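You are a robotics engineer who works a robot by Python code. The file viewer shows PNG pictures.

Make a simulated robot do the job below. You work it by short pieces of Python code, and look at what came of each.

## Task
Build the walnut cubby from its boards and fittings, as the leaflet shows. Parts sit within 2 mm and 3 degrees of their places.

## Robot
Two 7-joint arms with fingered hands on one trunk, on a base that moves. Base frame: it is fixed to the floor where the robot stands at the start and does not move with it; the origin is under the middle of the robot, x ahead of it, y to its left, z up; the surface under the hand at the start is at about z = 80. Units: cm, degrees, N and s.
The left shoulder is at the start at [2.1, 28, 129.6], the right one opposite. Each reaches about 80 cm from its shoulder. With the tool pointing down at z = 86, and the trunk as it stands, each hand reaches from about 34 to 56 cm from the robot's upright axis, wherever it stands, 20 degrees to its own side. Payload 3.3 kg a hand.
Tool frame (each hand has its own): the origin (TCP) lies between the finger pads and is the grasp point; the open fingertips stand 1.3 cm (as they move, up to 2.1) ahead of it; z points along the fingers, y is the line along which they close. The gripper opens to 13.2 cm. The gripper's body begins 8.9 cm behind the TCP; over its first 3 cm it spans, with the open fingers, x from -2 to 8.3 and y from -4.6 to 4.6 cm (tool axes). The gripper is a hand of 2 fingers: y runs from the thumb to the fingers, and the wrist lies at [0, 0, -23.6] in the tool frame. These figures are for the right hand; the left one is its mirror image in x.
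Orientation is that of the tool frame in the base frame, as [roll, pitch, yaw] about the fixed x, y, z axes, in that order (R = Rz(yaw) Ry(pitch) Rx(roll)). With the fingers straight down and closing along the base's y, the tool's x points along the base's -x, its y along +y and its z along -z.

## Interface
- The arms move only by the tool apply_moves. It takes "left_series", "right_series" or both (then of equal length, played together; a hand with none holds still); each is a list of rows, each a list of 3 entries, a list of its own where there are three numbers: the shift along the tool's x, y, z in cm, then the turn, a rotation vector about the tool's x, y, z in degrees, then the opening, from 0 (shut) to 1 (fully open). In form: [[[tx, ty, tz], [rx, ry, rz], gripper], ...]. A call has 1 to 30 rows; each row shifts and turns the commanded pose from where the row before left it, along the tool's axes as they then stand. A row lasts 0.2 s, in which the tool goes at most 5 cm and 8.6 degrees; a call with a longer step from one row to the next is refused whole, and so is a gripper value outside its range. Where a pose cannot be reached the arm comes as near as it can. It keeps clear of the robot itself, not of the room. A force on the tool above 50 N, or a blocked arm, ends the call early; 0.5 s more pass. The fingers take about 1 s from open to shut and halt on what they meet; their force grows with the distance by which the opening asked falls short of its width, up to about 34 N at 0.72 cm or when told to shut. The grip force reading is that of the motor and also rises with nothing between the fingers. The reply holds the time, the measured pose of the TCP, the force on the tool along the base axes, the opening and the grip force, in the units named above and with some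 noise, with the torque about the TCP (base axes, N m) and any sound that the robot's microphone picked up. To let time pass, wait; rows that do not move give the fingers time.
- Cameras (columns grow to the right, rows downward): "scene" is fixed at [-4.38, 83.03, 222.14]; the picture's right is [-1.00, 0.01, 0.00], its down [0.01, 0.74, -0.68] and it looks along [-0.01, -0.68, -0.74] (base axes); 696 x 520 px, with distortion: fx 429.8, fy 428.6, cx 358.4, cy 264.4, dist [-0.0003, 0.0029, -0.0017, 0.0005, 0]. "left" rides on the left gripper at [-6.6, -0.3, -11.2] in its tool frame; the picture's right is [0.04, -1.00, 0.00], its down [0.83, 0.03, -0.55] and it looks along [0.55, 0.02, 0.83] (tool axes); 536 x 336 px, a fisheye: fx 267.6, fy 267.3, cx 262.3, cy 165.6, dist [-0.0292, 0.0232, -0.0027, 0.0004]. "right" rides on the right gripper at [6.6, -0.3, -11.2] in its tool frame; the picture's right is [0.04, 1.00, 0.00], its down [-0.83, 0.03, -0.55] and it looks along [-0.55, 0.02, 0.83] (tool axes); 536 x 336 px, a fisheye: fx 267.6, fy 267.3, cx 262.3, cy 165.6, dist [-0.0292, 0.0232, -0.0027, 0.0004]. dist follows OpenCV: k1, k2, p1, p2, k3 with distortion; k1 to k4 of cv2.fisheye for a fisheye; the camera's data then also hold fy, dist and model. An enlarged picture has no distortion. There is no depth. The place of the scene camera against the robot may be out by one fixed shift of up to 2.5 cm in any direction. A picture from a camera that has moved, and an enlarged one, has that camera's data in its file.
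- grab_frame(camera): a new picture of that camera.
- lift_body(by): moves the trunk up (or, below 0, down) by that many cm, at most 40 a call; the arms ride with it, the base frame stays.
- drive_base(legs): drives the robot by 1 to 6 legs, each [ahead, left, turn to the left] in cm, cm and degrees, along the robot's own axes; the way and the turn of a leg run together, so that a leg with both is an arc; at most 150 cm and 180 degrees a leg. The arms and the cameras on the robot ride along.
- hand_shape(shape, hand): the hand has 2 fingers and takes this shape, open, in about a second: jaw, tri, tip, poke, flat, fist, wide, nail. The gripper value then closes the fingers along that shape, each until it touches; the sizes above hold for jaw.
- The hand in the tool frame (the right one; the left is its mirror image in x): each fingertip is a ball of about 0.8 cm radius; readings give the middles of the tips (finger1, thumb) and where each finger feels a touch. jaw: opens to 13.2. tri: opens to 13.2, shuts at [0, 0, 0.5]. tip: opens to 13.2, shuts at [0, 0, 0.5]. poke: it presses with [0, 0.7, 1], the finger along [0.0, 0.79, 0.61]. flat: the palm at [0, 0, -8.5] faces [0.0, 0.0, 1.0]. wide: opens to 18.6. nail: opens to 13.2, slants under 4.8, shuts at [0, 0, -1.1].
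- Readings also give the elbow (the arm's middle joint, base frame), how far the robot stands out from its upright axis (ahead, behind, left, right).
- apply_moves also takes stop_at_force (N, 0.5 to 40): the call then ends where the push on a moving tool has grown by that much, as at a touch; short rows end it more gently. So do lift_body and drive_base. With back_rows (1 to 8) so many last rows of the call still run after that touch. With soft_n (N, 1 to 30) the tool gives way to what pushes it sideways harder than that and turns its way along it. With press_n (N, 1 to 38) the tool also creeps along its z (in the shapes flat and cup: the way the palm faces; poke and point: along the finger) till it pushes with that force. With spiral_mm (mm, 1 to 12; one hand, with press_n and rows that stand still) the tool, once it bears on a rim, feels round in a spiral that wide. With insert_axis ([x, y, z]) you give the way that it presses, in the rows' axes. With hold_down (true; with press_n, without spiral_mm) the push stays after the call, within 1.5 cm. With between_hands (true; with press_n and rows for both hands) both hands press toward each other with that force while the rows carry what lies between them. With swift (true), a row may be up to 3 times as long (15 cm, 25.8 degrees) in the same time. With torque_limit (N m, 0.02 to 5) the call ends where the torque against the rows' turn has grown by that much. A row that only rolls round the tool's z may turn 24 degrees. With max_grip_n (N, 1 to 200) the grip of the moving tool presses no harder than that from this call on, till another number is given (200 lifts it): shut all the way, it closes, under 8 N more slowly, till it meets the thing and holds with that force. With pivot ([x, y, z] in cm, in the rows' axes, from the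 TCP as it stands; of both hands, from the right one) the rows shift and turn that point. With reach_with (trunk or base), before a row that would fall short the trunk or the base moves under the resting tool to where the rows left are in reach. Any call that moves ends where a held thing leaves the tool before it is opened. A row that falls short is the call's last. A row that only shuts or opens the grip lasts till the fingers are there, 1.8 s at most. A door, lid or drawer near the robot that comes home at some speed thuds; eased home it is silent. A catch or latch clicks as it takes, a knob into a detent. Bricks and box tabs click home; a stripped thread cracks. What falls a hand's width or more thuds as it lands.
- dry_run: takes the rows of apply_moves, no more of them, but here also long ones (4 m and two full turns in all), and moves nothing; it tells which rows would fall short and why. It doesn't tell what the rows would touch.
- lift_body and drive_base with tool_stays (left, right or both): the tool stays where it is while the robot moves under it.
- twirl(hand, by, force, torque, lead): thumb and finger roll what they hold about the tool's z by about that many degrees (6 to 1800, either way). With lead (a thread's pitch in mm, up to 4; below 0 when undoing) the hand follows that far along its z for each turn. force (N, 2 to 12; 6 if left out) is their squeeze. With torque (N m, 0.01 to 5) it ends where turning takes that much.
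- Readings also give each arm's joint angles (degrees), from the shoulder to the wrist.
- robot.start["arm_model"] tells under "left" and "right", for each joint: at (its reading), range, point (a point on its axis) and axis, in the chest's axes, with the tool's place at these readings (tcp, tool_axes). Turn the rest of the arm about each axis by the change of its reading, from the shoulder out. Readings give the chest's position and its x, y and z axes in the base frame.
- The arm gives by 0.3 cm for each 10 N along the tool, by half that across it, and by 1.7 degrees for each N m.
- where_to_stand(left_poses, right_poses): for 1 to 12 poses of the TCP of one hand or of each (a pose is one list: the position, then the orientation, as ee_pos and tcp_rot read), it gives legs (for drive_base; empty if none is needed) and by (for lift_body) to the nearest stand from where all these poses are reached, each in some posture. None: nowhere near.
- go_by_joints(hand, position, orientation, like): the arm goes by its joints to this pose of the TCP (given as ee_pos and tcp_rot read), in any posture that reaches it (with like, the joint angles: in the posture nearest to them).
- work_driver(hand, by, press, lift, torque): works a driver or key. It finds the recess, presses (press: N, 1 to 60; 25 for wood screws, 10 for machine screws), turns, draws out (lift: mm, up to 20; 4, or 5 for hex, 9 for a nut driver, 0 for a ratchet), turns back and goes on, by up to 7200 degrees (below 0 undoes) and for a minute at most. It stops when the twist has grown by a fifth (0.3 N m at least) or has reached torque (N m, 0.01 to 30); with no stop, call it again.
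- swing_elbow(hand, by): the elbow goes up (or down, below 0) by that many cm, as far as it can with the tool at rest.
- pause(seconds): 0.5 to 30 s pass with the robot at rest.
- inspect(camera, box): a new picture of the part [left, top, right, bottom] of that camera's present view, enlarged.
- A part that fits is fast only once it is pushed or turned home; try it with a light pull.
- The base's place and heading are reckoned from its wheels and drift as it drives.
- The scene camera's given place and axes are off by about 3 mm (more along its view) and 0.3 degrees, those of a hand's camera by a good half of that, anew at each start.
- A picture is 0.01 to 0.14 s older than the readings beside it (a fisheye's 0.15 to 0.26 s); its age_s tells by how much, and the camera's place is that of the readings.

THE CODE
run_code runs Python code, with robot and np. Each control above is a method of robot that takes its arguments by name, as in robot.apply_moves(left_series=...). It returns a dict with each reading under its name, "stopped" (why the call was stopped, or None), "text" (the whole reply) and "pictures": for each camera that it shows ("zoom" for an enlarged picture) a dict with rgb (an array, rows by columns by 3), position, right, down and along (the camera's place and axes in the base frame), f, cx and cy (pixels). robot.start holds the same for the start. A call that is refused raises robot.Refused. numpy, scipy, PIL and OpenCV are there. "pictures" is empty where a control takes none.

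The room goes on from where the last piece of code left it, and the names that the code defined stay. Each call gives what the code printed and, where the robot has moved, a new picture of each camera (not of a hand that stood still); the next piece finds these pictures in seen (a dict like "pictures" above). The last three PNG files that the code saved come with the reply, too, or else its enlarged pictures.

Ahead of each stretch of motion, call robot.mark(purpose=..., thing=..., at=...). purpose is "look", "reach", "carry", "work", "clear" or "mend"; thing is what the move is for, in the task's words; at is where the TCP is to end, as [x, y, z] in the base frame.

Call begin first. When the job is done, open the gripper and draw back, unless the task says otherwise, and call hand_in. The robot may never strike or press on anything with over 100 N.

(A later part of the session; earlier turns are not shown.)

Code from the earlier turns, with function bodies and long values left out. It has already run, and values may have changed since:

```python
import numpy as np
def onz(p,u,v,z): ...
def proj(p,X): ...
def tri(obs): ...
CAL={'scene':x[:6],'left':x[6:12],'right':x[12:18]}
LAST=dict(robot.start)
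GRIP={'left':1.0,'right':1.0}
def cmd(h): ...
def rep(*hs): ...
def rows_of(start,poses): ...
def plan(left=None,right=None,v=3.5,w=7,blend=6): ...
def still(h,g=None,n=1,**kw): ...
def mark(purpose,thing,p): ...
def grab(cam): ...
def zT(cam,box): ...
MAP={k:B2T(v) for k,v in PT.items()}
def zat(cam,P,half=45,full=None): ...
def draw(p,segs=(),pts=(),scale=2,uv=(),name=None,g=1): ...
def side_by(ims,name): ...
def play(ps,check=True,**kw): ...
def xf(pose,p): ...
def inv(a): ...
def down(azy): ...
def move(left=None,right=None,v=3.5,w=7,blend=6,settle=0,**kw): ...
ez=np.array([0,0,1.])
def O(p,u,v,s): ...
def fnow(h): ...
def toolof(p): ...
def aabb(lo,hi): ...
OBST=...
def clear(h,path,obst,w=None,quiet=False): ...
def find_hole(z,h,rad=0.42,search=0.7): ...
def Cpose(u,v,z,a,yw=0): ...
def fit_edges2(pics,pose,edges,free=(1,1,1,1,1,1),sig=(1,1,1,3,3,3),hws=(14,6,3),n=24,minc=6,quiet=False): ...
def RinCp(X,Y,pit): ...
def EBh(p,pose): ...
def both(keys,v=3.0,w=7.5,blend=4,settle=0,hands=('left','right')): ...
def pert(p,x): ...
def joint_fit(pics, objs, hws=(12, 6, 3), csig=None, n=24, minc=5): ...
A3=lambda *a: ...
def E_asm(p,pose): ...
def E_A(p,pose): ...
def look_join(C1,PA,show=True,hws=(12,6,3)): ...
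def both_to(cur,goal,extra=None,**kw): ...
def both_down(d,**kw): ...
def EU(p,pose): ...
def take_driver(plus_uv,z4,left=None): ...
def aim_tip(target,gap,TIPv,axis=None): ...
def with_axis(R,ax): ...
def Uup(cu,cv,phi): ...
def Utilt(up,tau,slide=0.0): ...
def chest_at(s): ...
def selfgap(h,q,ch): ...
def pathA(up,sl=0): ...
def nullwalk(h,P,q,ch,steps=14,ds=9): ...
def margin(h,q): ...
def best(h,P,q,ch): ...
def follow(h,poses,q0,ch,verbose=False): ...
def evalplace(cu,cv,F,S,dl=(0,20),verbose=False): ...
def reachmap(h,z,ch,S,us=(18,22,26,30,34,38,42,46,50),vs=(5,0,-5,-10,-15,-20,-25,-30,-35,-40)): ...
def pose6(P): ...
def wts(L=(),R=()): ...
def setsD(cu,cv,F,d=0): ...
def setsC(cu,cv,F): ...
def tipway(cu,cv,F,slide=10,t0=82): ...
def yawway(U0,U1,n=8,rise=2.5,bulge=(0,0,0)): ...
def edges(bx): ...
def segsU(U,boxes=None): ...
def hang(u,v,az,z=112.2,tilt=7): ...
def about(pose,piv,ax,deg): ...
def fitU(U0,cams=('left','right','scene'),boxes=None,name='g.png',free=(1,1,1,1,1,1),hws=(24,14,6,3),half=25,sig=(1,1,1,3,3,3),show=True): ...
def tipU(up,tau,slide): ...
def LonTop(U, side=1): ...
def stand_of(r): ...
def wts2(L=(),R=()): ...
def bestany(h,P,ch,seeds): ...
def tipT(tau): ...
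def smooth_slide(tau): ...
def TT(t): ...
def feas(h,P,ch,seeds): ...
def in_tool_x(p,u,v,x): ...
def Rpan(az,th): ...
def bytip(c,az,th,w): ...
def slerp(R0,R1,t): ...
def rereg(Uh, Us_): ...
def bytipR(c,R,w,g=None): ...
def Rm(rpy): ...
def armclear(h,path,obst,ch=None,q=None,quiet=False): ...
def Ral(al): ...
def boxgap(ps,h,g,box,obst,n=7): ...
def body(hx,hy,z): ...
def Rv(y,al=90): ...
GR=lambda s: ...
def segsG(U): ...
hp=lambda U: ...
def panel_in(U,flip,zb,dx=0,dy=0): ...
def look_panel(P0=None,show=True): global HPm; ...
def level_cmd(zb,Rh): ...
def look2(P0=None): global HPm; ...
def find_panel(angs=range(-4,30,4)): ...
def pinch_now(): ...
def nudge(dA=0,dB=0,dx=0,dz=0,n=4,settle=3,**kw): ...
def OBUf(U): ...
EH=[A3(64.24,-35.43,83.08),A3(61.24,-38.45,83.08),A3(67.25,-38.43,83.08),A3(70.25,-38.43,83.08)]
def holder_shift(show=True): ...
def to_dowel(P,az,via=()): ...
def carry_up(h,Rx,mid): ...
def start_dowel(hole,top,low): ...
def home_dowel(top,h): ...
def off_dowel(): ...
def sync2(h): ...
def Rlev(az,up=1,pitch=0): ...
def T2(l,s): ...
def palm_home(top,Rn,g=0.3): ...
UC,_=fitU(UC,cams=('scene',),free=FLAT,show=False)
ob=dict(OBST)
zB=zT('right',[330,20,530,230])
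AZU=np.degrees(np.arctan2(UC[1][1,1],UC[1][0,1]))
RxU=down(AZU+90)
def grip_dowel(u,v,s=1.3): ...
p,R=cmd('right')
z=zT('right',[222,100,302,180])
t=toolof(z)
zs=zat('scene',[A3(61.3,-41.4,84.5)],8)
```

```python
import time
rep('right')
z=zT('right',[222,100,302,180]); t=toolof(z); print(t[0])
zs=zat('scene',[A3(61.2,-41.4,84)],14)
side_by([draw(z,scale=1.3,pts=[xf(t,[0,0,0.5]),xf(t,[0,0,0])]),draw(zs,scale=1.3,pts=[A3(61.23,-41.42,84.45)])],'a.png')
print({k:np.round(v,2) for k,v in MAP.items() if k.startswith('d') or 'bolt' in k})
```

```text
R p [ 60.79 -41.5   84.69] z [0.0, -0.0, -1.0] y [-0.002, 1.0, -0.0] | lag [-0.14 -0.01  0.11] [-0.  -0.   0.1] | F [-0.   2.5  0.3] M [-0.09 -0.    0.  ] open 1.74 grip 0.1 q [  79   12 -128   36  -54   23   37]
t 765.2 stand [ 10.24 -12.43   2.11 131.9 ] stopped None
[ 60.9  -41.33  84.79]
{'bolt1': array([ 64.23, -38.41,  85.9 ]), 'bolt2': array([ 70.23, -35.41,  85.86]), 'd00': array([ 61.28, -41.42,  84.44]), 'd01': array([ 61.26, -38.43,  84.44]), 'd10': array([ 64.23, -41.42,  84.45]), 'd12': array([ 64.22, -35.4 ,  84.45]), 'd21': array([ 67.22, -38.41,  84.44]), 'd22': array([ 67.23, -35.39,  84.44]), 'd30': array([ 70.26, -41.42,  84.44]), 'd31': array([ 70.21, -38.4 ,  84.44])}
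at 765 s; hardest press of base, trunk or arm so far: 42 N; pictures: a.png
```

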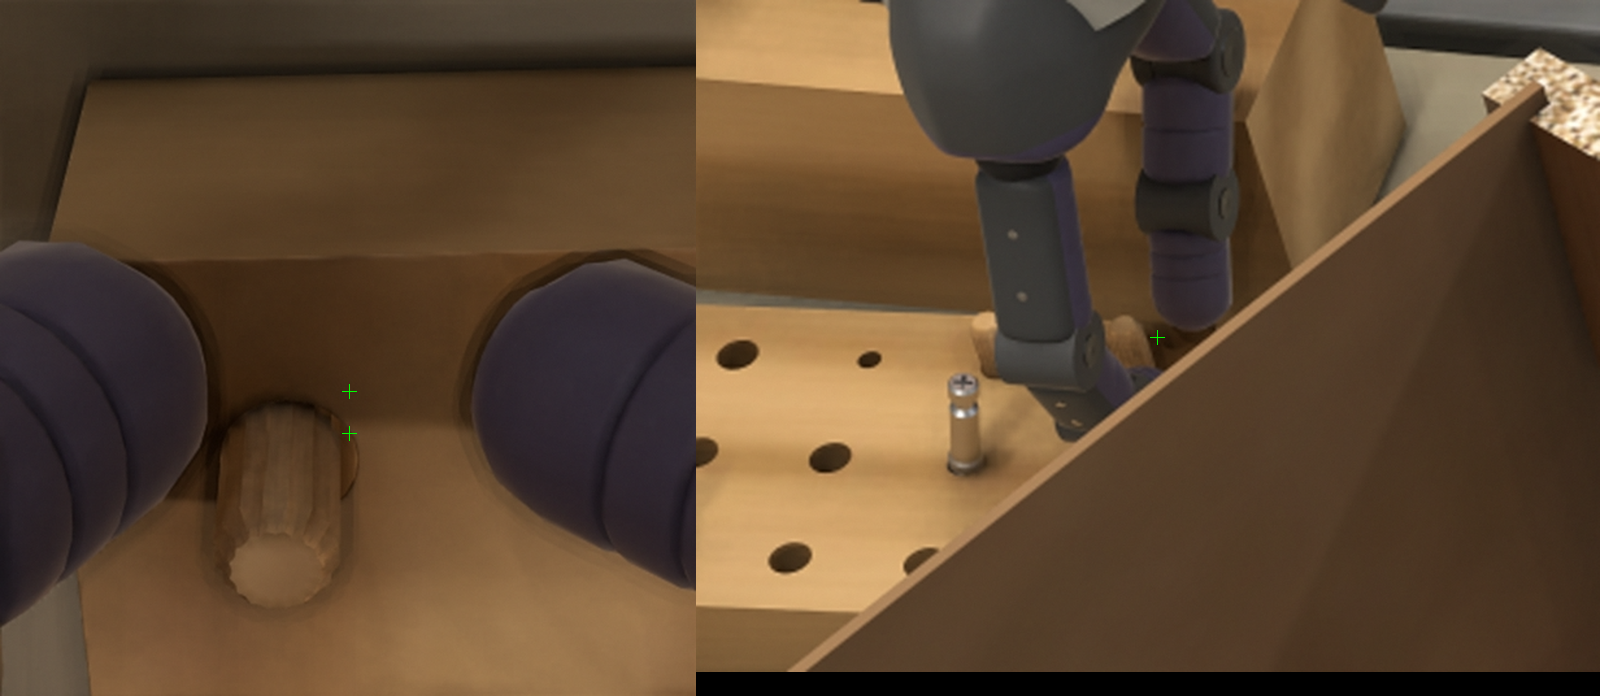

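```python
print('hole',onz(z,292/1.3,458/1.3,83.07),'top',onz(z,280/1.3,570/1.3,84.45))
print('tri top',tri([O(z,280,570,1.3),O(zs,1128-696,322,1.3)]))
print(EH)
zs2=zat('scene',[A3(59,-43,82),A3(72,-34,84)],6)
pts=[np.r_[v[:2],83.07] for k,v in MAP.items() if k.startswith('d') or 'bolt' in k]+[MAP['bolt1'],MAP['bolt2'],MAP['d00'],MAP['d10']]
fr=grab('right')
side_by([draw(zs2,scale=1.3,pts=pts),draw(fr,scale=2,pts=pts)],'a.png')
print(holder_shift())
```

```text
hole [ 62.11 -41.67  83.07] top [ 62.1  -41.72  84.45]
tri top (array([ 62.01, -41.72,  84.55]), [0.021, 0.021])
[array([ 64.24, -35.43,  83.08]), array([ 61.24, -38.45,  83.08]), array([ 67.25, -38.43,  83.08]), array([ 70.25, -38.43,  83.08])]
holder shifts [[0.71, 0.14, 0.0], [0.73, 0.33, 0.0]]
[0.72 0.23 0.  ]
at 765 s; hardest press of base, trunk or arm so far: 42 N; pictures: a.png
```

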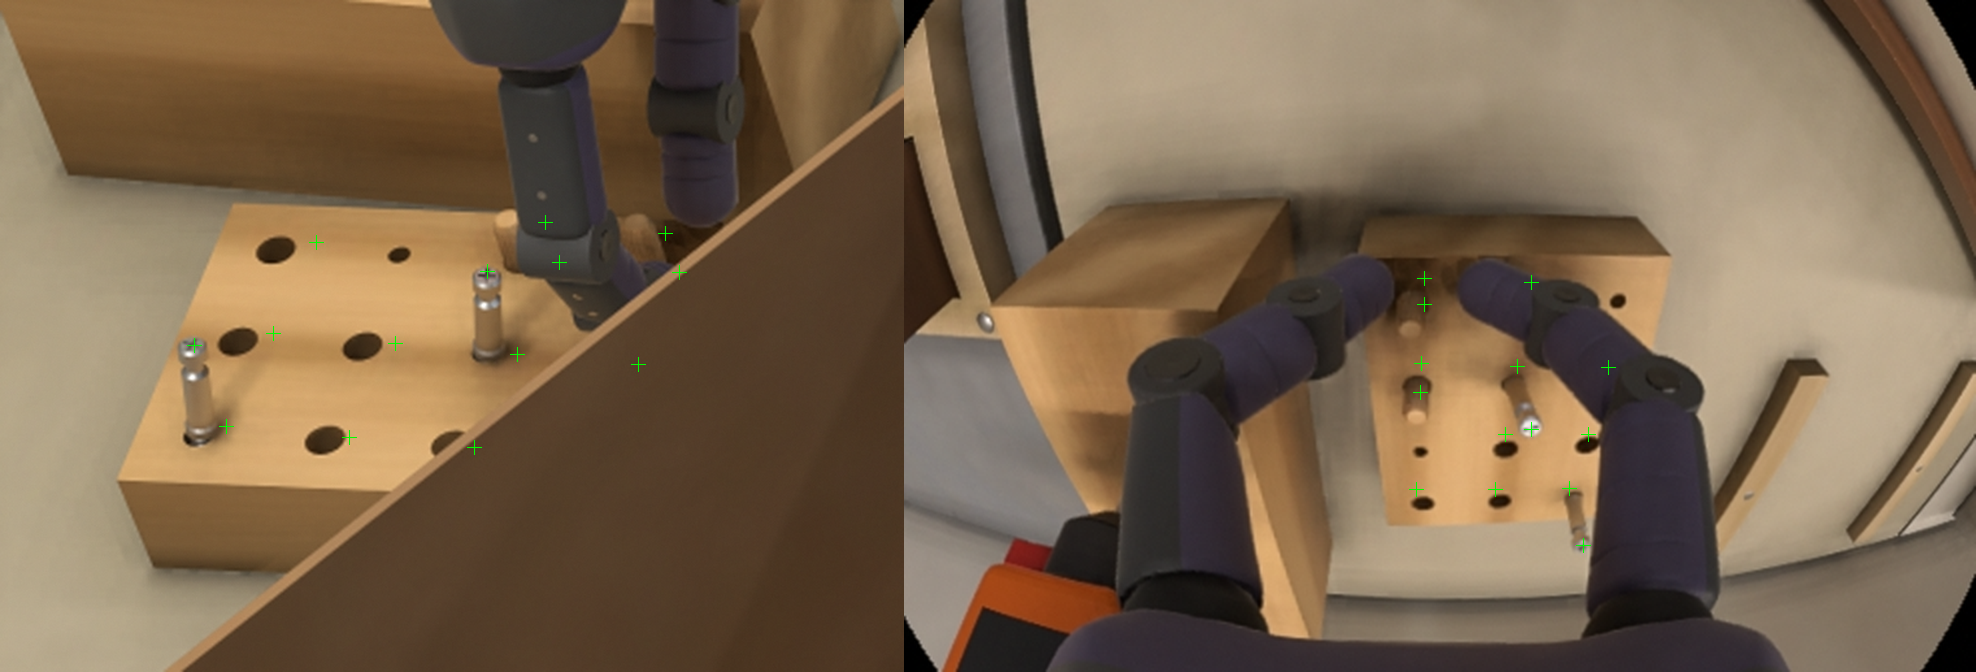

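```python
f0=grab('right'); u_,v_=proj(f0,A3(65,-41.55,84.3))[0]; zA=zT('right',[u_-25,v_-25,u_+25,v_+25])
OBST['stand']=aabb([60.5,-52.3,80],[77.5,-45.85,87.05]) if 'aabb' in globals() else OBST['stand']
ob['stand']=OBST['stand']; print(ob['stand'])
p,R=cmd('right'); pd=A3(65.0,-41.6,84.4); Rn=down(40)
way=[(p+[0.1,0.5,1.2],R,0.13),(p+[1.5,0.6,3.0],down(72),0.13),(pd+[-0.6,0.1,3.0],down(44),0.13),(pd+ez*1.6,Rn,0.13)]
ps=plan(right=way,v=2.5,blend=1.0); ps['right']+=[ps['right'][-1]]*2
clear('right',ps['right'][3:],ob); armclear('right',ps['right'][2::2],ob); print(len(ps['right']))
mark('mend','dowel',pd)
play(ps); rep('right'); print(LAST.get('right_touch'))
zB=zT('right',[222,85,302,165]); t=toolof(zB)
side_by([draw(zA,scale=1.3),draw(zB,scale=1.3,pts=[xf(t,[0,0,1.5])])],'a.png')
```

```text
((array([0., 0., 0.]), array([[1., 0., 0.],
       [0., 1., 0.],
       [0., 0., 1.]])), ([60.5, -52.3, 80], [77.5, -45.85, 87.05]))
right {'driver': (1.1, 8, [0.0, 0.0, -16.0]), 'manual': (5.3, 6, [-3.0, -0.3, -13.5]), 'stand': (1.4, 8, [0.0, -2.9, -1.5]), 'holder': (1.6, 8, [0.0, 1.7, 0.5]), 'table': (4.6, 6, [0.0, 1.7, 0.5])}
right arm {'driver': (2.8, 0)}
12
Traceback (most recent call last):
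  File "code263", line 10, in <module>
    play(ps); rep('right'); print(LAST.get('right_touch'))
    ~~~~^^^^
  File "code31", line 8, in play
    if 'every row is in reach' not in t: raise RuntimeError('dry(%d): '%N+t)
                                         ^^^^^^^^^^^^^^^^^^^^^^^^^^^^^^^^^^^
RuntimeError: dry(12): right hand would fall short: row 9, 10 (row 9: joint 3 at its end (1 is at the shoulder); short by 1.1 cm and 5.0 degrees; another posture of the arm reaches the last pose; with reach_with the robot looks for a place from which the rows are in reach)
right fingertips at the last pose, as now bent (base frame): [[60.8, -49.1, 85.6], [58.1, -50.9, 85.7]]
at 765 s; hardest press of base, trunk or arm so far: 42 N; pictures: scene, 1537_zoom.png
```

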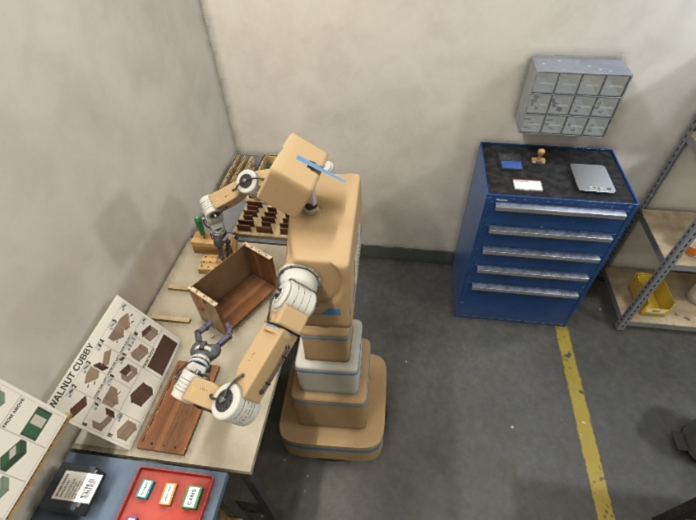

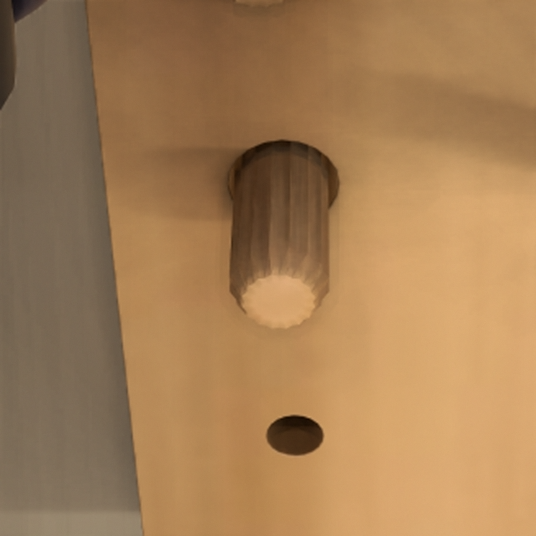

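```python
print([j['range'] for j in robot.start['arm_model']['right']['joints']] if 'joints' in robot.start['arm_model']['right'] else robot.start['arm_model']['right'])
p,R=cmd('right')
for nm,P,az in [('d10',(65.0,-41.6),50),('d10',(65.0,-41.6),40),('d10',(65.0,-41.6),135),('d00',(62.05,-41.72),33),('d00',(62.05,-41.72),140),('d00',(62.05,-41.72),145)]:
    pd=A3(P[0],P[1],84.3); Rn=down(az)
    way=[(p+[0.1,0.5,1.2],R,0.13),((p+pd)/2+[0,0.4,2.4],down((90+az)/2),0.13),(pd+ez*1.7,Rn,0.13),(pd,Rn,0.13)]
    ps=plan(right=way,v=2.5,blend=1.0)
    print(nm,az); clear('right',ps['right'][2:],ob); armclear('right',ps['right'][2::2],ob)
    print('   ',robot.dry_run(right_series=rows_of(cmd('right'),ps['right']))['text'].split('\n')[0][:250])
```

```text
{'at': [-18.67, 133.83, 25.49, 126.15, -62.84, 31.69, 61.44], 'range': [[-66.0, 170.0], [-23.0, 147.0], [-147.0, 147.0], [2.0, 144.0], [-84.0, 84.0], [-115.0, 115.0], [-172.0, 172.0]], 'point': [[1.62, -21.14, 0.14], [1.62, -27.75, 0.15], [3.54, -34.04, 5.9], [10.72, -47.87, 19.34], [25.52, -35.84, 13.28], [28.86, -37.64, 7.31], [28.92, -37.66, 1.81]], 'axis': [[0.0, -1.0, 0.0021], [-0.9483, 0.0007, 0.3174], [0.2198, -0.72, 0.6583], [-0.2014, 0.6268, 0.7527], [0.7406, -0.4056, 0.5358], [0.4785, 0.8781, 0.0033], [0.0124, -0.003, -0.9999]], 'slides': [False, False, False, False, False, False, False], 'tcp': [29.15, -37.71, -16.32], 'tool_axes': [[-0.9999, 0.0004, -0.0124], [0.0005, 1.0, -0.003], [0.0124, -0.003, -0.9999]]}
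d10 50
right {'driver': (1.1, 6, [0.0, 0.0, -16.0]), 'manual': (5.2, 6, [-3.0, -0.3, -13.5]), 'stand': (0.4, 6, [0.0, -3.9, -3.5]), 'holder': (-0.1, 6, [0.0, 1.7, 0.5]), 'table': (2.9, 6, [0.0, 1.7, 0.5])}
right arm {'driver': (2.4, 1)}
    right hand would fall short: row 6, 7, 8 (row 6: joint 3 at its end (1 is at the shoulder); short by 0.5 cm and 3.0 degrees; the last pose is in reach with the trunk moved by -15.0 cm; with reach_with the robot looks for a place from which the rows a
d10 40
right {'driver': (1.1, 8, [0.0, 0.0, -16.0]), 'manual': (5.3, 8, [0.0, 0.0, -16.0]), 'stand': (0.9, 8, [0.0, -3.9, -3.5]), 'holder': (-0.1, 8, [0.0, 1.7, 0.5]), 'table': (2.9, 8, [0.0, 1.7, 0.5])}
right arm {'driver': (2.4, 1)}
    right hand would fall short: row 8, 9, 10, 11 (row 8: joint 3 at its end (1 is at the shoulder); short by 0.8 cm and 6.0 degrees; another posture of the arm reaches the last pose; with reach_with the robot looks for a place from which the rows are in
d10 135
right {'driver': (0.7, 1, [0.0, -4.3, -4.5]), 'manual': (4.2, 6, [0.0, -4.3, -4.5]), 'stand': (0.6, 7, [0.0, -3.9, -3.5]), 'holder': (-0.1, 7, [0.0, 1.7, 0.5]), 'table': (2.9, 7, [0.0, 1.7, 0.5])}
right arm {'driver': (2.4, 1)}
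    right hand would fall short: row 7, 8, 9 (row 7: joint 3 at its end (1 is at the shoulder); short by 0.7 cm and 6.0 degrees; another posture of the arm reaches the last pose; with reach_with the robot looks for a place from which the rows are in reac
d00 33
right {'driver': (1.1, 8, [0.0, 0.0, -16.0]), 'stand': (1.0, 0, [0.0, -2.9, -1.5]), 'holder': (-0.1, 9, [0.0, 1.7, 0.5]), 'table': (2.9, 9, [0.0, 1.7, 0.5])}
right arm {'driver': (1.6, 4)}
    every row is in reach
d00 140
right {'driver': (0.8, 2, [0.0, -4.3, -4.5]), 'stand': (0.8, 8, [0.0, -3.9, -3.5]), 'holder': (-0.1, 8, [0.0, 1.7, 0.5]), 'table': (2.9, 8, [0.0, 1.7, 0.5])}
right arm {'driver': (1.5, 4)}
    every row is in reach
d00 145
right {'driver': (0.8, 1, [0.0, -4.3, -4.5]), 'stand': (1.0, 0, [0.0, -2.9, -1.5]), 'holder': (-0.1, 8, [0.0, 1.7, 0.5]), 'table': (2.9, 8, [0.0, 1.7, 0.5])}
right arm {'driver': (1.5, 4)}
    every row is in reach
at 765 s; hardest press of base, trunk or arm so far: 42 N; pictures: scene
```

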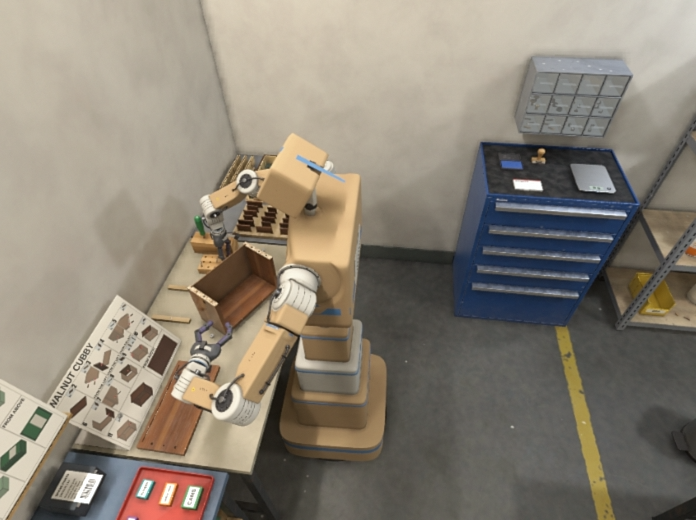

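```python
zA=z
p,R=cmd('right'); pd=A3(62.08,-41.7,84.35); Rn=down(140)
way=[(p+[0.0,0.6,1.0],R,0.13),((p+pd)/2+[0,0.6,2.0],down(115),0.13),(pd+ez*1.6,Rn,0.13)]
ps=plan(right=way,v=2.5,blend=1.0); ps['right']+=[ps['right'][-1]]*2
clear('right',ps['right'][1:],ob); armclear('right',ps['right'][2::2],ob); print(len(ps['right']))
mark('mend','dowel',pd)
play(ps); rep('right'); print(LAST['text'].count('right_touch') and LAST.get('right_touch'))
zB=zT('right',[222,85,302,165]); t=toolof(zB); print(t[0])
zs=zat('scene',[A3(62.0,-41.6,84)],14)
side_by([draw(zB,scale=1.3,pts=[xf(t,[0,0,1.5]),A3(62.1,-41.72,84.45)]),draw(zs,scale=1.3)],'a.png')
```

```text
right {'driver': (1.0, 3, [0.0, -4.3, -4.5]), 'stand': (0.9, 0, [0.0, -3.4, -2.5]), 'holder': (1.3, 0, [0.0, 1.7, 0.5]), 'table': (4.3, 0, [0.0, 1.7, 0.5])}
right arm {'driver': (1.7, 4)}
12
>> hardest press of base, trunk or arm so far: 42 N
R p [ 62.17 -41.87  86.07] z [0.004, 0.002, -1.0] y [-0.768, 0.64, -0.002] | lag [ 0.09 -0.17  0.12] [ 0.1 -0.2  0.2] | F [ 0.  -0.1 -0.9] M [ 0.02 -0.01 -0.02] open 1.67 grip 0.0 q [  81   11 -135   35  -51   30   -9]
t 767.9 stand [ 10.24 -12.43   2.11 131.85] stopped None
0
[ 62.02 -41.88  85.93]
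at 768 s; hardest press of base, trunk or arm so far: 42 N; pictures: scene, right, a.png
```

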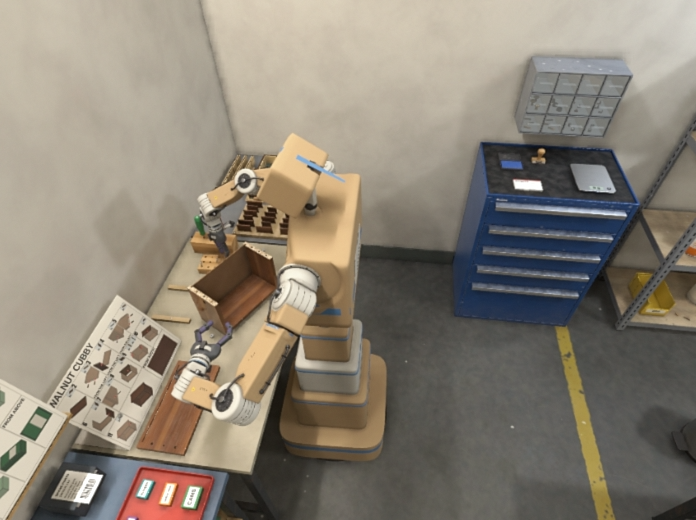

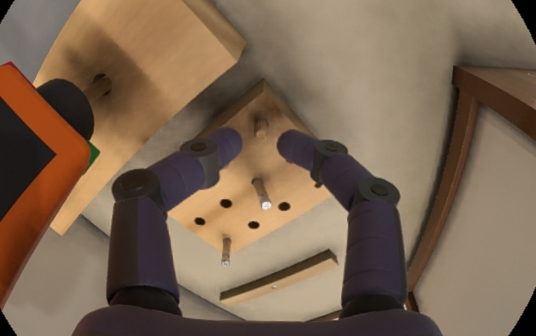

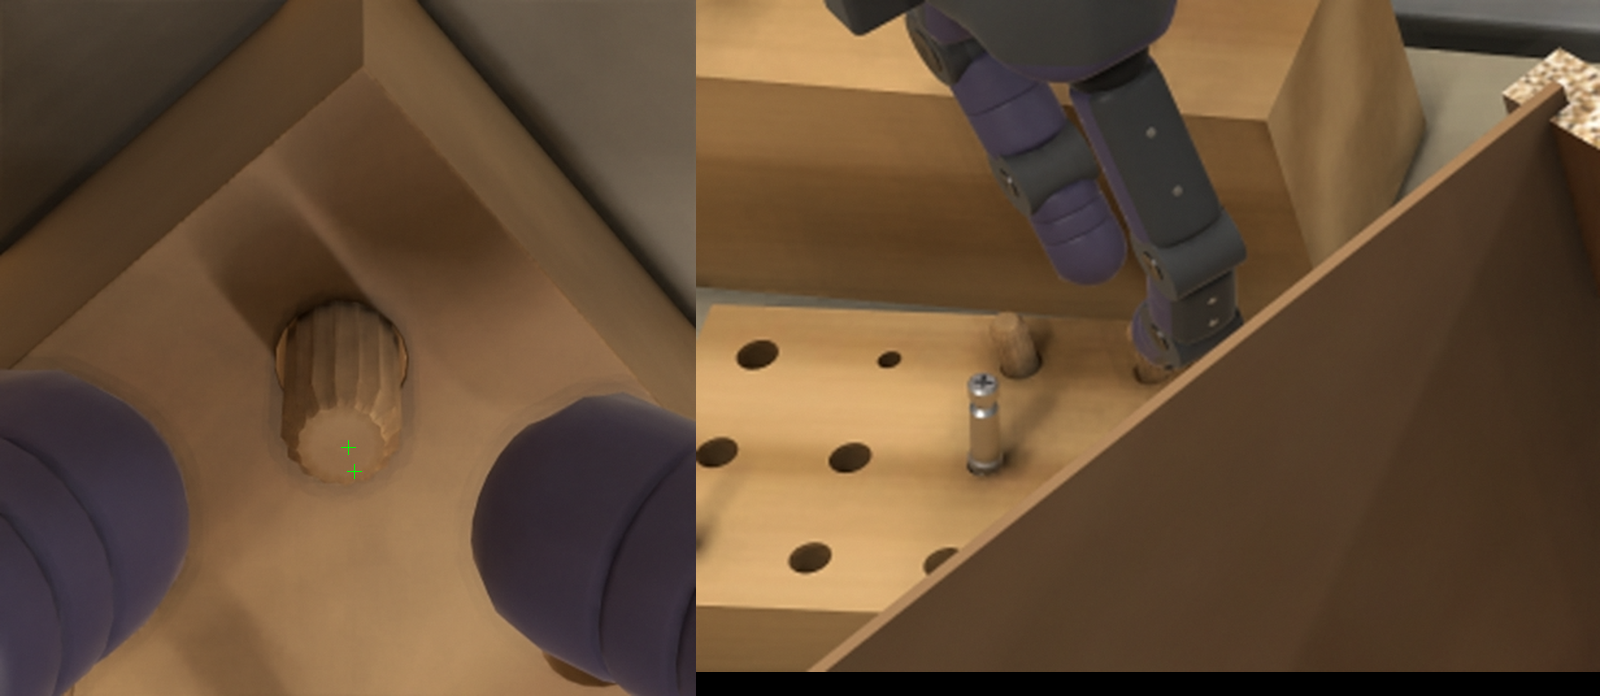

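```python
print(tri([O(zA,280,570,1.3),O(zB,342,443,1.3)]))
print('hole',tri([O(zA,292,458,1.3),O(zB,342,356,1.3)]))
print(onz(zB,342/1.3,443/1.3,84.45), onz(zB,342/1.3,356/1.3,83.07), 'corner',onz(zB,364/1.3,68/1.3,83.07))
print(xf(inv(toolof(zB)),onz(zB,342/1.3,443/1.3,84.45)))
print(CAL)
```

```text
(array([ 62.18, -41.77,  84.2 ]), [0.081, 0.081])
hole (array([ 62.22, -41.72,  82.75]), [0.083, 0.083])
[ 62.04 -41.93  84.45] [ 62.06 -41.9   83.07] corner [ 60.71 -43.41  83.07]
[ 0.04 -0.04  1.48]
{'scene': array([-1.89,  0.84, -1.4 ,  0.13, -0.06,  0.4 ]), 'left': array([ 0.07, -0.32,  0.31, -0.09,  0.07,  0.03]), 'right': array([ 0.04, -0.01, -0.02, -0.16,  0.03,  0.21])}
at 768 s; hardest press of base, trunk or arm so far: 42 N; pictures: none, as the robot has not moved
```

```python
full=grab('right')
guess={(2,1):(225,203),(3,1):None}
H0={'d21':(67.22,-38.41),'d31':(70.21,-38.4),'d22':(67.23,-35.39),'d30':(70.26,-41.42),'d12':(64.22,-35.4)}
px={'d21':(226,203),'d31':(200,221),'d22':(253,225),'d12':(284,206)}
obs={}
for k,(u_,v_) in px.items():
    zz=zT('right',[u_-15,v_-15,u_+15,v_+15]); h=onz(full,u_,v_,83.0); P_,sz=find_hole(zz,h); print(k,P_,sz); obs[k]=P_
obs['d00']=onz(zB,342/1.3,356/1.3,83.0); H0['d00']=(61.25,-41.42)
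A_=np.array([H0[k] for k in obs]); B_=np.array([obs[k][:2] for k in obs])
a=A_-A_.mean(0); b=B_-B_.mean(0); c=(np.conj(a@[1,1j])*(b@[1,1j])).sum()/(a**2).sum(); print('scale',abs(c),'rot',np.degrees(np.angle(c)),'res',np.round(np.abs(b@[1,1j]-c*(a@[1,1j])),2))
cz=full['position'][2]; print('holder z in R frame',cz-(cz-83.0)/abs(c))
```

```text
d21 [ 67.88 -38.51  83.  ] [0.87 0.65]
d31 [ 70.86 -38.34  83.  ] [0.88 0.63]
d22 [ 67.71 -35.54  83.  ] [0.87 0.62]
d12 [ 64.73 -35.72  83.  ] [0.84 0.64]
scale 0.9980733697276556 rot 3.308935990087503 res [0.02 0.01 0.02 0.02 0.02]
holder z in R frame 82.97249966042179
at 768 s; hardest press of base, trunk or arm so far: 42 N; pictures: 1555_zoom.png, 1556_zoom.png, 1557_zoom.png
```

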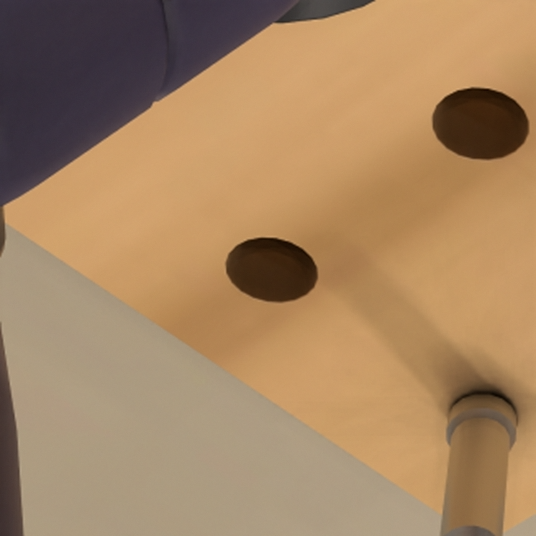

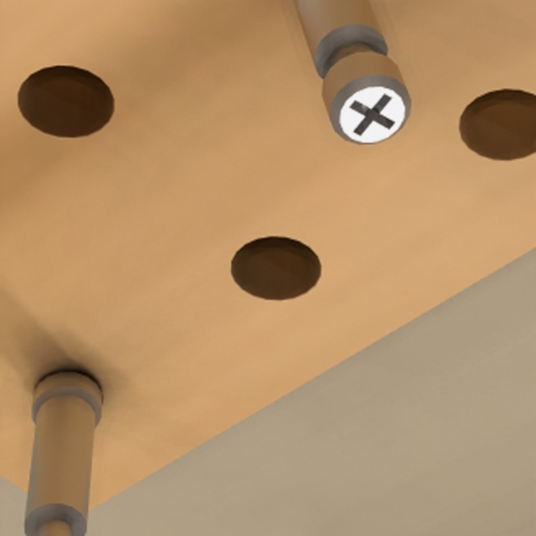

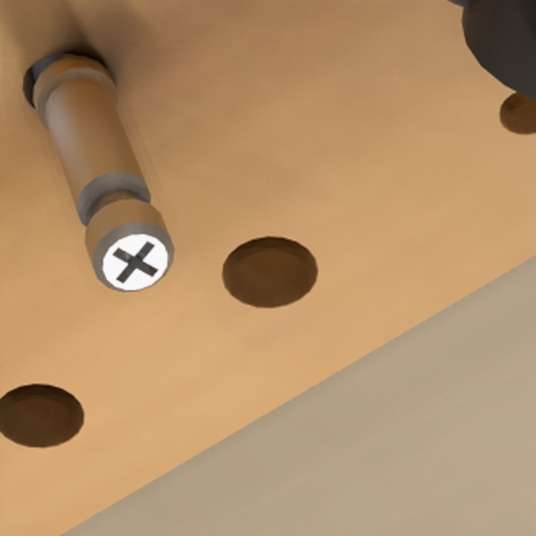

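```python
HOLD=(c,A_.mean(0),B_.mean(0))
def grip_dowel2(top,zt=0.03):
    z=grab('right'); t=toolof(z); pd=top+ez*zt; p,R=cmd('right'); tgt=p+(pd-t[0]); mark('reach','dowel',pd)
    move(right=[(tgt+ez*0.6,R),(tgt,R)],v=0.5,blend=0.2,settle=2); e=np.mean([toolof(grab('right'))[0] for _ in range(2)],0)-pd; print('at dowel',e,fnow('right'))
    if abs(e@R[:,0])>0.07 or e[2]>0.12:
        q=cmd('right')[0]-R[:,0]*(e@R[:,0])-ez*max(e[2],0); play({'right':[(q,R,GRIP['right'])]*2},check=False); print('then',toolof(grab('right'))[0]-pd)
    zz=zT('right',[222,100,302,180]); tt=toolof(zz); im=draw(zz,scale=1.3,pts=[top,xf(tt,[0,0,0.5])])
    still('right',0.0,max_grip_n=13,check=False); still('right',n=2,check=False); print(LAST['right_opening'],LAST['right_grip_force'],LAST.get('right_touch'))
    side_by([im,draw(zT('right',[222,100,302,180]),scale=1.3)],'a.png')
    return 0.3<LAST['right_opening']<1.0
top=onz(zB,342/1.3,443/1.3,84.35); print(top)
ok=grip_dowel2(top); print(ok)
```

```text
[ 62.07 -41.89  84.35]
>> hardest press of base, trunk or arm so far: 42 N
at dowel [0.03 0.2  0.06] [-0.1  -0.01  0.7 ]
>> hardest press of base, trunk or arm so far: 42 N
then [-0.03 -0.02  0.04]
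>> hardest press of base, trunk or arm so far: 42 N
>> hardest press of base, trunk or arm so far: 42 N
0.48 5.6 [[-0.16, 0.45, 0.5], [-0.09, -0.42, 0.61]]
True
at 773 s; hardest press of base, trunk or arm so far: 42 N; pictures: scene, right, a.png
```

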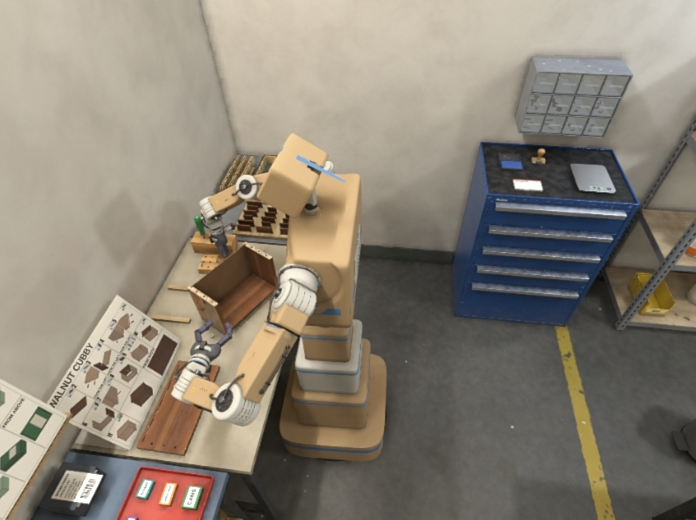

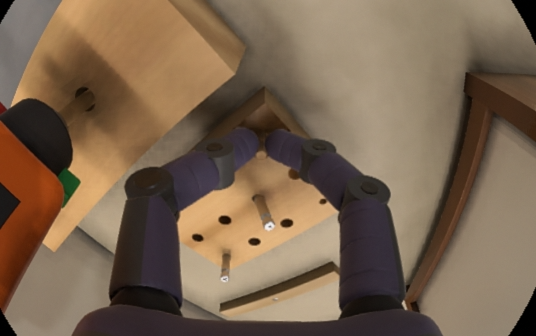

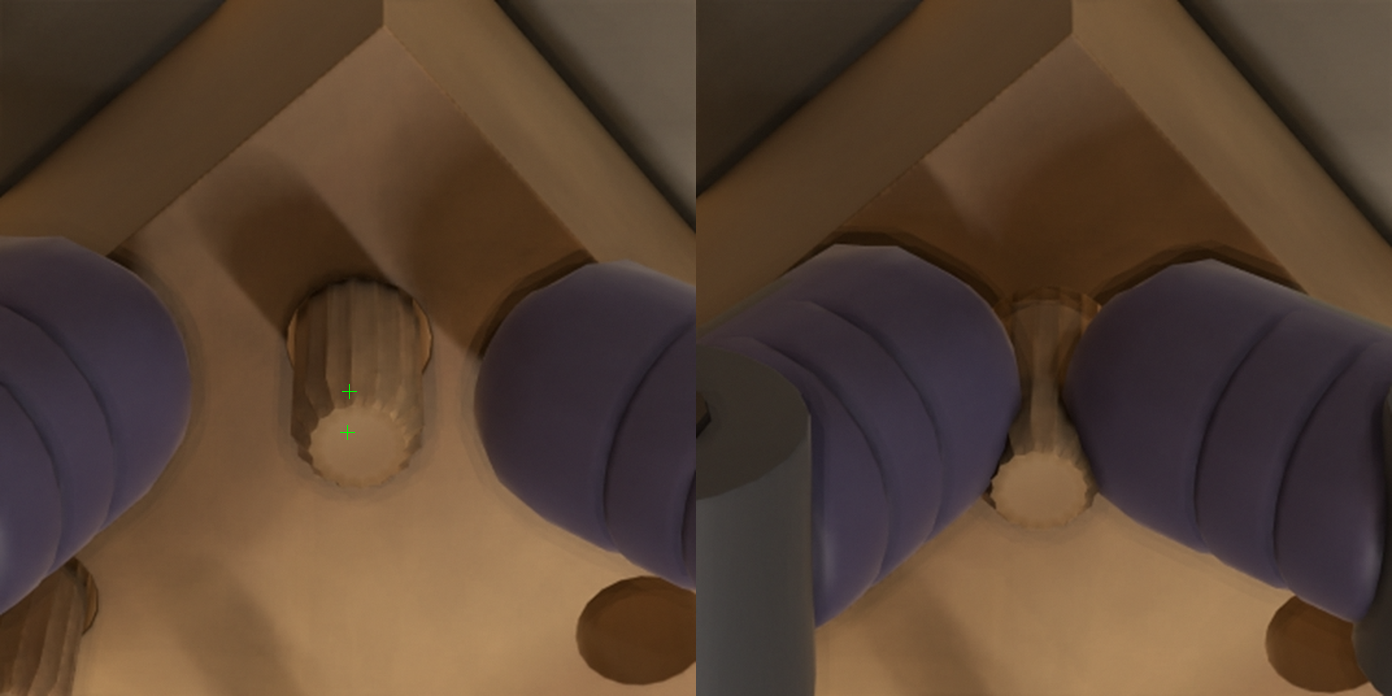

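```python
p,R=cmd('right'); print(LAST['right_fingertips'],fnow('right'),toolof(grab('right'))[0]); mark('mend','dowel',p)
q=p-R[:,0]*0.2+ez*0.05
play({'right':[(p,R,0.10),(p,R,0.10),(q,R,0.10),(q,R,0.10),(q,R,0.10)]},check=False)
zz=zT('right',[222,100,302,180]); tt=toolof(zz); print(tt[0],fnow('right'),LAST['right_opening']); draw(zz,scale=1.3,pts=[xf(tt,[0,0,0.5]),xf(tt,[0,0,0]),xf(tt,[0,0,1.38])],name='a.png')
```

```text
[[-0.04, 1.05, 0.47], [-0.01, -0.93, 0.35]] [0.6  0.79 1.  ] [ 61.98 -41.91  84.38]
>> hardest press of base, trunk or arm so far: 42 N
[ 62.17 -41.69  84.55] [ 0.07  0.21 -0.1 ] 1.42
at 774 s; hardest press of base, trunk or arm so far: 42 N; pictures: scene, right, a.png
```

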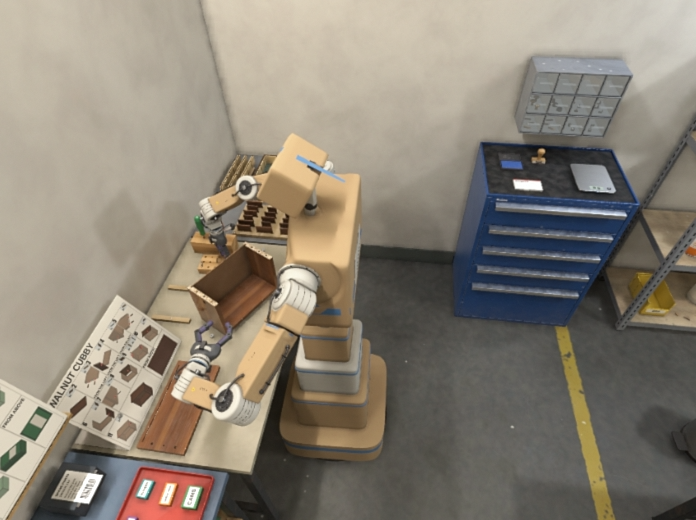

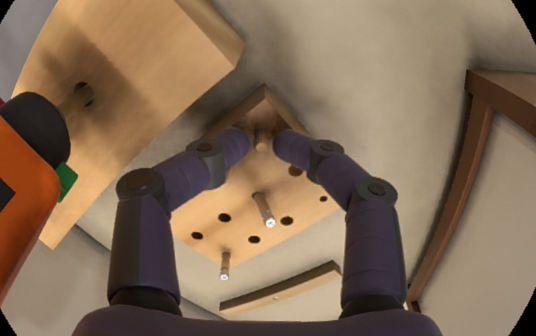

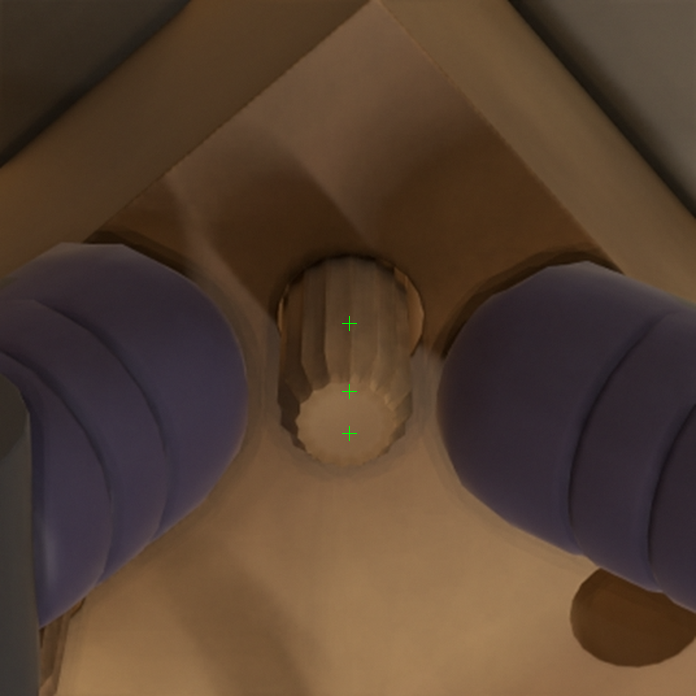

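```python
p,R=cmd('right'); q=p-R[:,0]*0.04-ez*0.12; mark('reach','dowel',q)
play({'right':[(q,R,0.10),(q,R,0.10),(q,R,0.0),(q,R,0.0),(q,R,0.0)]},check=False,max_grip_n=13); print(LAST['right_opening'],LAST['right_grip_force'],LAST.get('right_touch'),fnow('right'))
zz=zT('right',[222,100,302,180]); tt=toolof(zz); print(tt[0]); draw(zz,scale=1.3,pts=[xf(tt,[0,0,0.5]),xf(tt,[0,0,0]),xf(tt,[0,0,1.38])],name='a.png')
```

```text
>> hardest press of base, trunk or arm so far: 42 N
0.56 8.6 [[0.14, 0.63, 0.4], [0.04, -0.42, 0.82]] [ 0.92 -0.08  3.1 ]
[ 62.24 -41.71  84.59]
at 776 s; hardest press of base, trunk or arm so far: 42 N; pictures: scene, right, a.png
```

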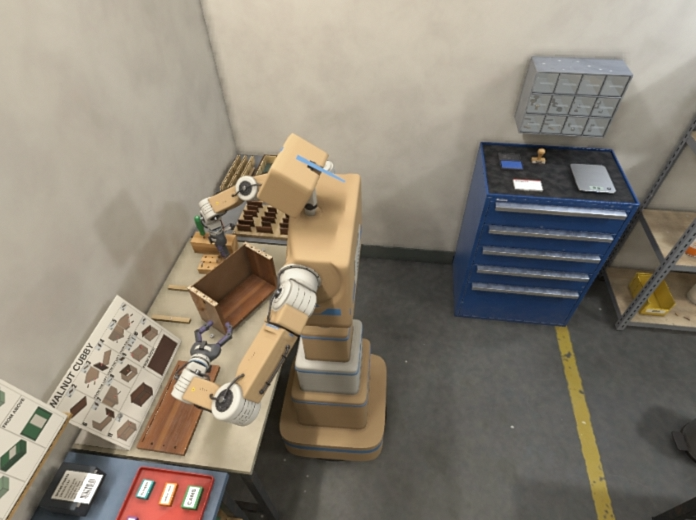

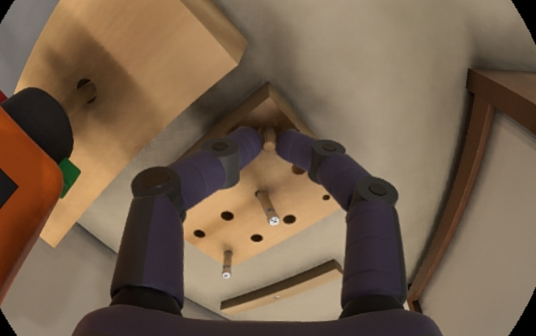

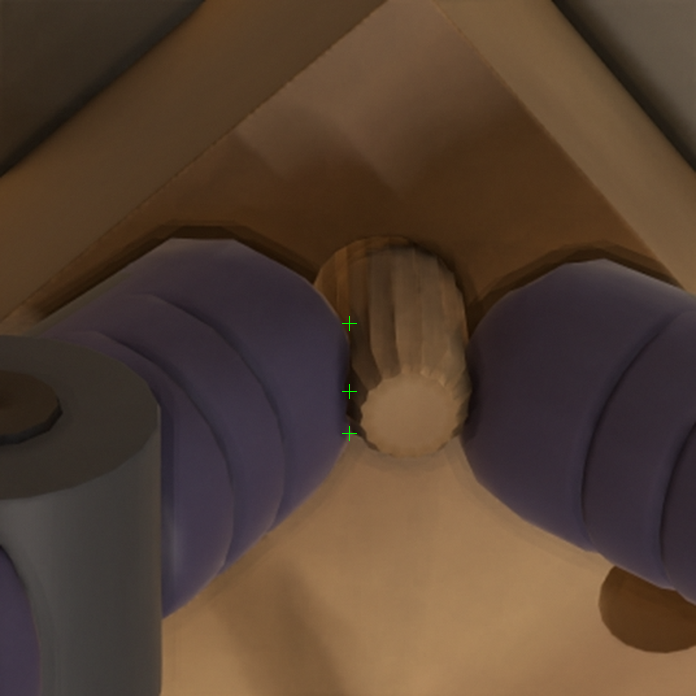

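```python
print(LAST['right_fingertips'])
p,R=cmd('right'); q=p-ez*0.2+R[:,1]*0.12+R[:,0]*0.03; mark('mend','dowel',q)
play({'right':[(p,R,0.10),(q,R,0.10),(q,R,0.10),(q,R,0.10)]},check=False)
zz=zT('right',[222,100,302,180]); tt=toolof(zz); print(tt[0],fnow('right'),LAST['right_opening'],LAST['right_fingertips'],[l for l in LAST['text'].split('\n') if 'touch' in l]); draw(zz,scale=1.3,pts=[xf(tt,[0,0,0.5]),xf(tt,[0,0,0]),xf(tt,[0,0,1.38])],name='a.png')
```

```text
[[0.03, 1.17, 0.51], [0.01, -0.71, 0.39]]
>> hardest press of base, trunk or arm so far: 42 N
[ 62.09 -41.65  84.48] [0.  0.  8.3] 1.25 [[0.03, 1.52, 0.46], [-0.01, -0.97, 0.38]] ['right_touch: [[0.09, 1.33, 1.39], [0.14, -1.09, 1.38]]']
at 778 s; hardest press of base, trunk or arm so far: 42 N; pictures: scene, right, a.png
```

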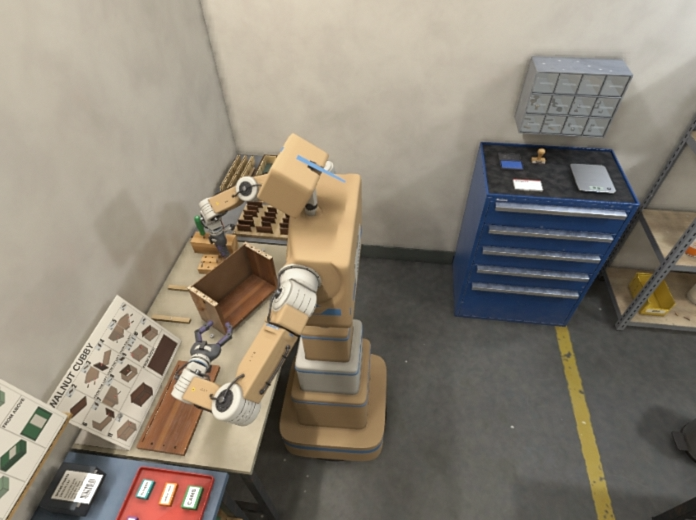

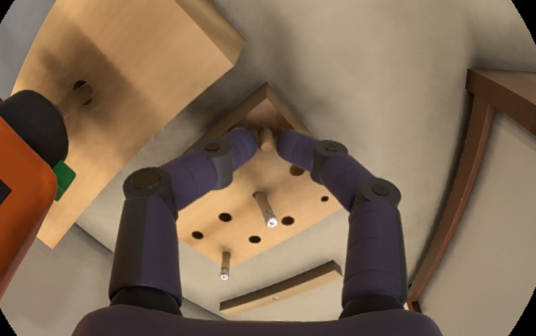

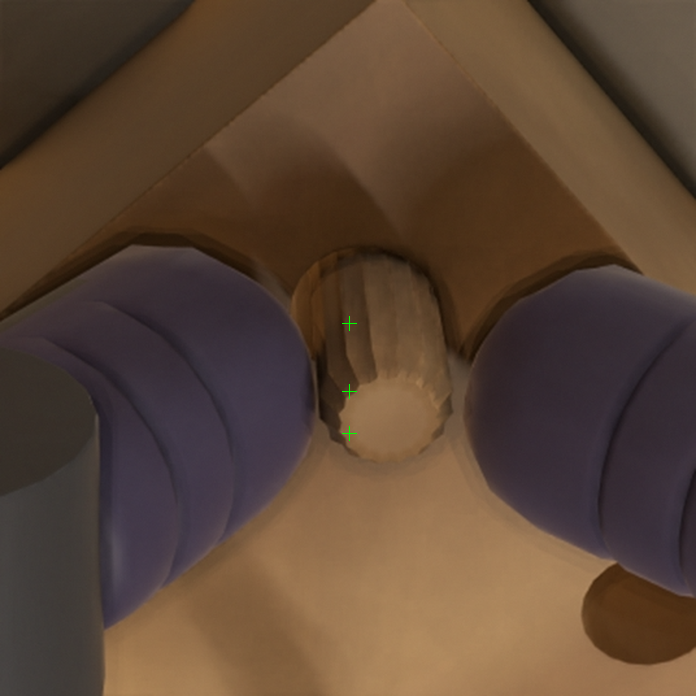

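```python
p,R=cmd('right'); q=p+ez*0.36+R[:,1]*0.1+R[:,0]*0.09; mark('mend','dowel',q)
play({'right':[(q,R,0.10),(q,R,0.10),(q,R,0.0),(q,R,0.0),(q,R,0.0)]},check=False,max_grip_n=13); print(LAST['right_opening'],LAST['right_grip_force'],LAST.get('right_touch'),fnow('right'),LAST['right_fingertips'])
zz=zT('right',[222,100,302,180]); tt=toolof(zz); print(tt[0]); draw(zz,scale=1.3,pts=[xf(tt,[0,0,0.5]),xf(tt,[0,0,0]),xf(tt,[0,0,1.38])],name='a.png')
```

```text
>> hardest press of base, trunk or arm so far: 42 N
0.35 6.7 [[-0.11, 0.69, 0.43], [-0.07, -0.49, 0.7]] [ 0.03 -1.    2.7 ] [[-0.02, 1.18, 0.42], [0.0, -0.87, 0.53]]
[ 61.83 -41.67  84.53]
at 780 s; hardest press of base, trunk or arm so far: 42 N; pictures: scene, right, a.png
```

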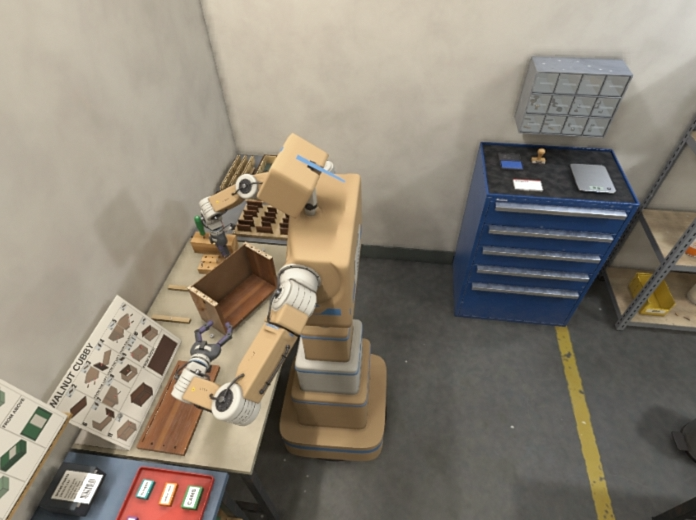

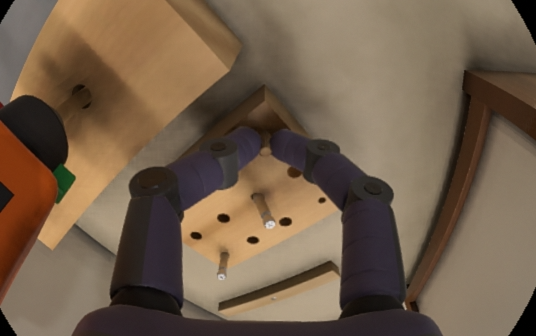

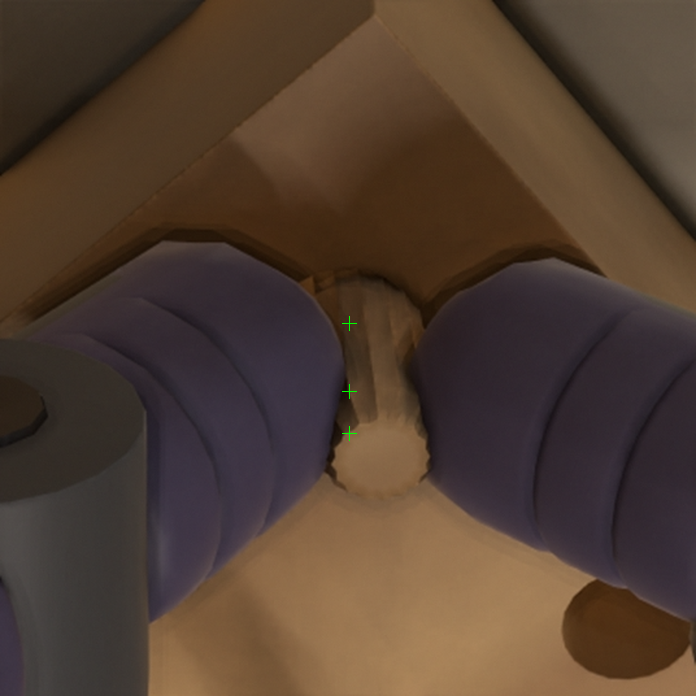

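```python
p,R=cmd('right'); mark('carry','dowel',p+ez*0.8)
move(right=[(p+ez*0.8,R)],v=0.4,settle=2); print(LAST['right_opening'],LAST['right_grip_force'],LAST.get('right_touch'),fnow('right'),LAST['right_fingertips'])
zz=zT('right',[222,100,302,180]); tt=toolof(zz); print(tt[0]); draw(zz,scale=1.3,pts=[xf(tt,[0,0,0.5]),xf(tt,[0,0,0]),xf(tt,[0,0,1.38])],name='a.png')
```

```text
>> hardest press of base, trunk or arm so far: 42 N
0.41 5.8 [[-0.06, 0.62, 0.48], [-0.1, -0.28, 0.59]] [0.19 0.13 0.2 ] [[0.01, 1.17, 0.56], [0.0, -0.87, 0.53]]
[ 61.65 -41.67  85.27]
at 782 s; hardest press of base, trunk or arm so far: 42 N; pictures: scene, right, a.png
```

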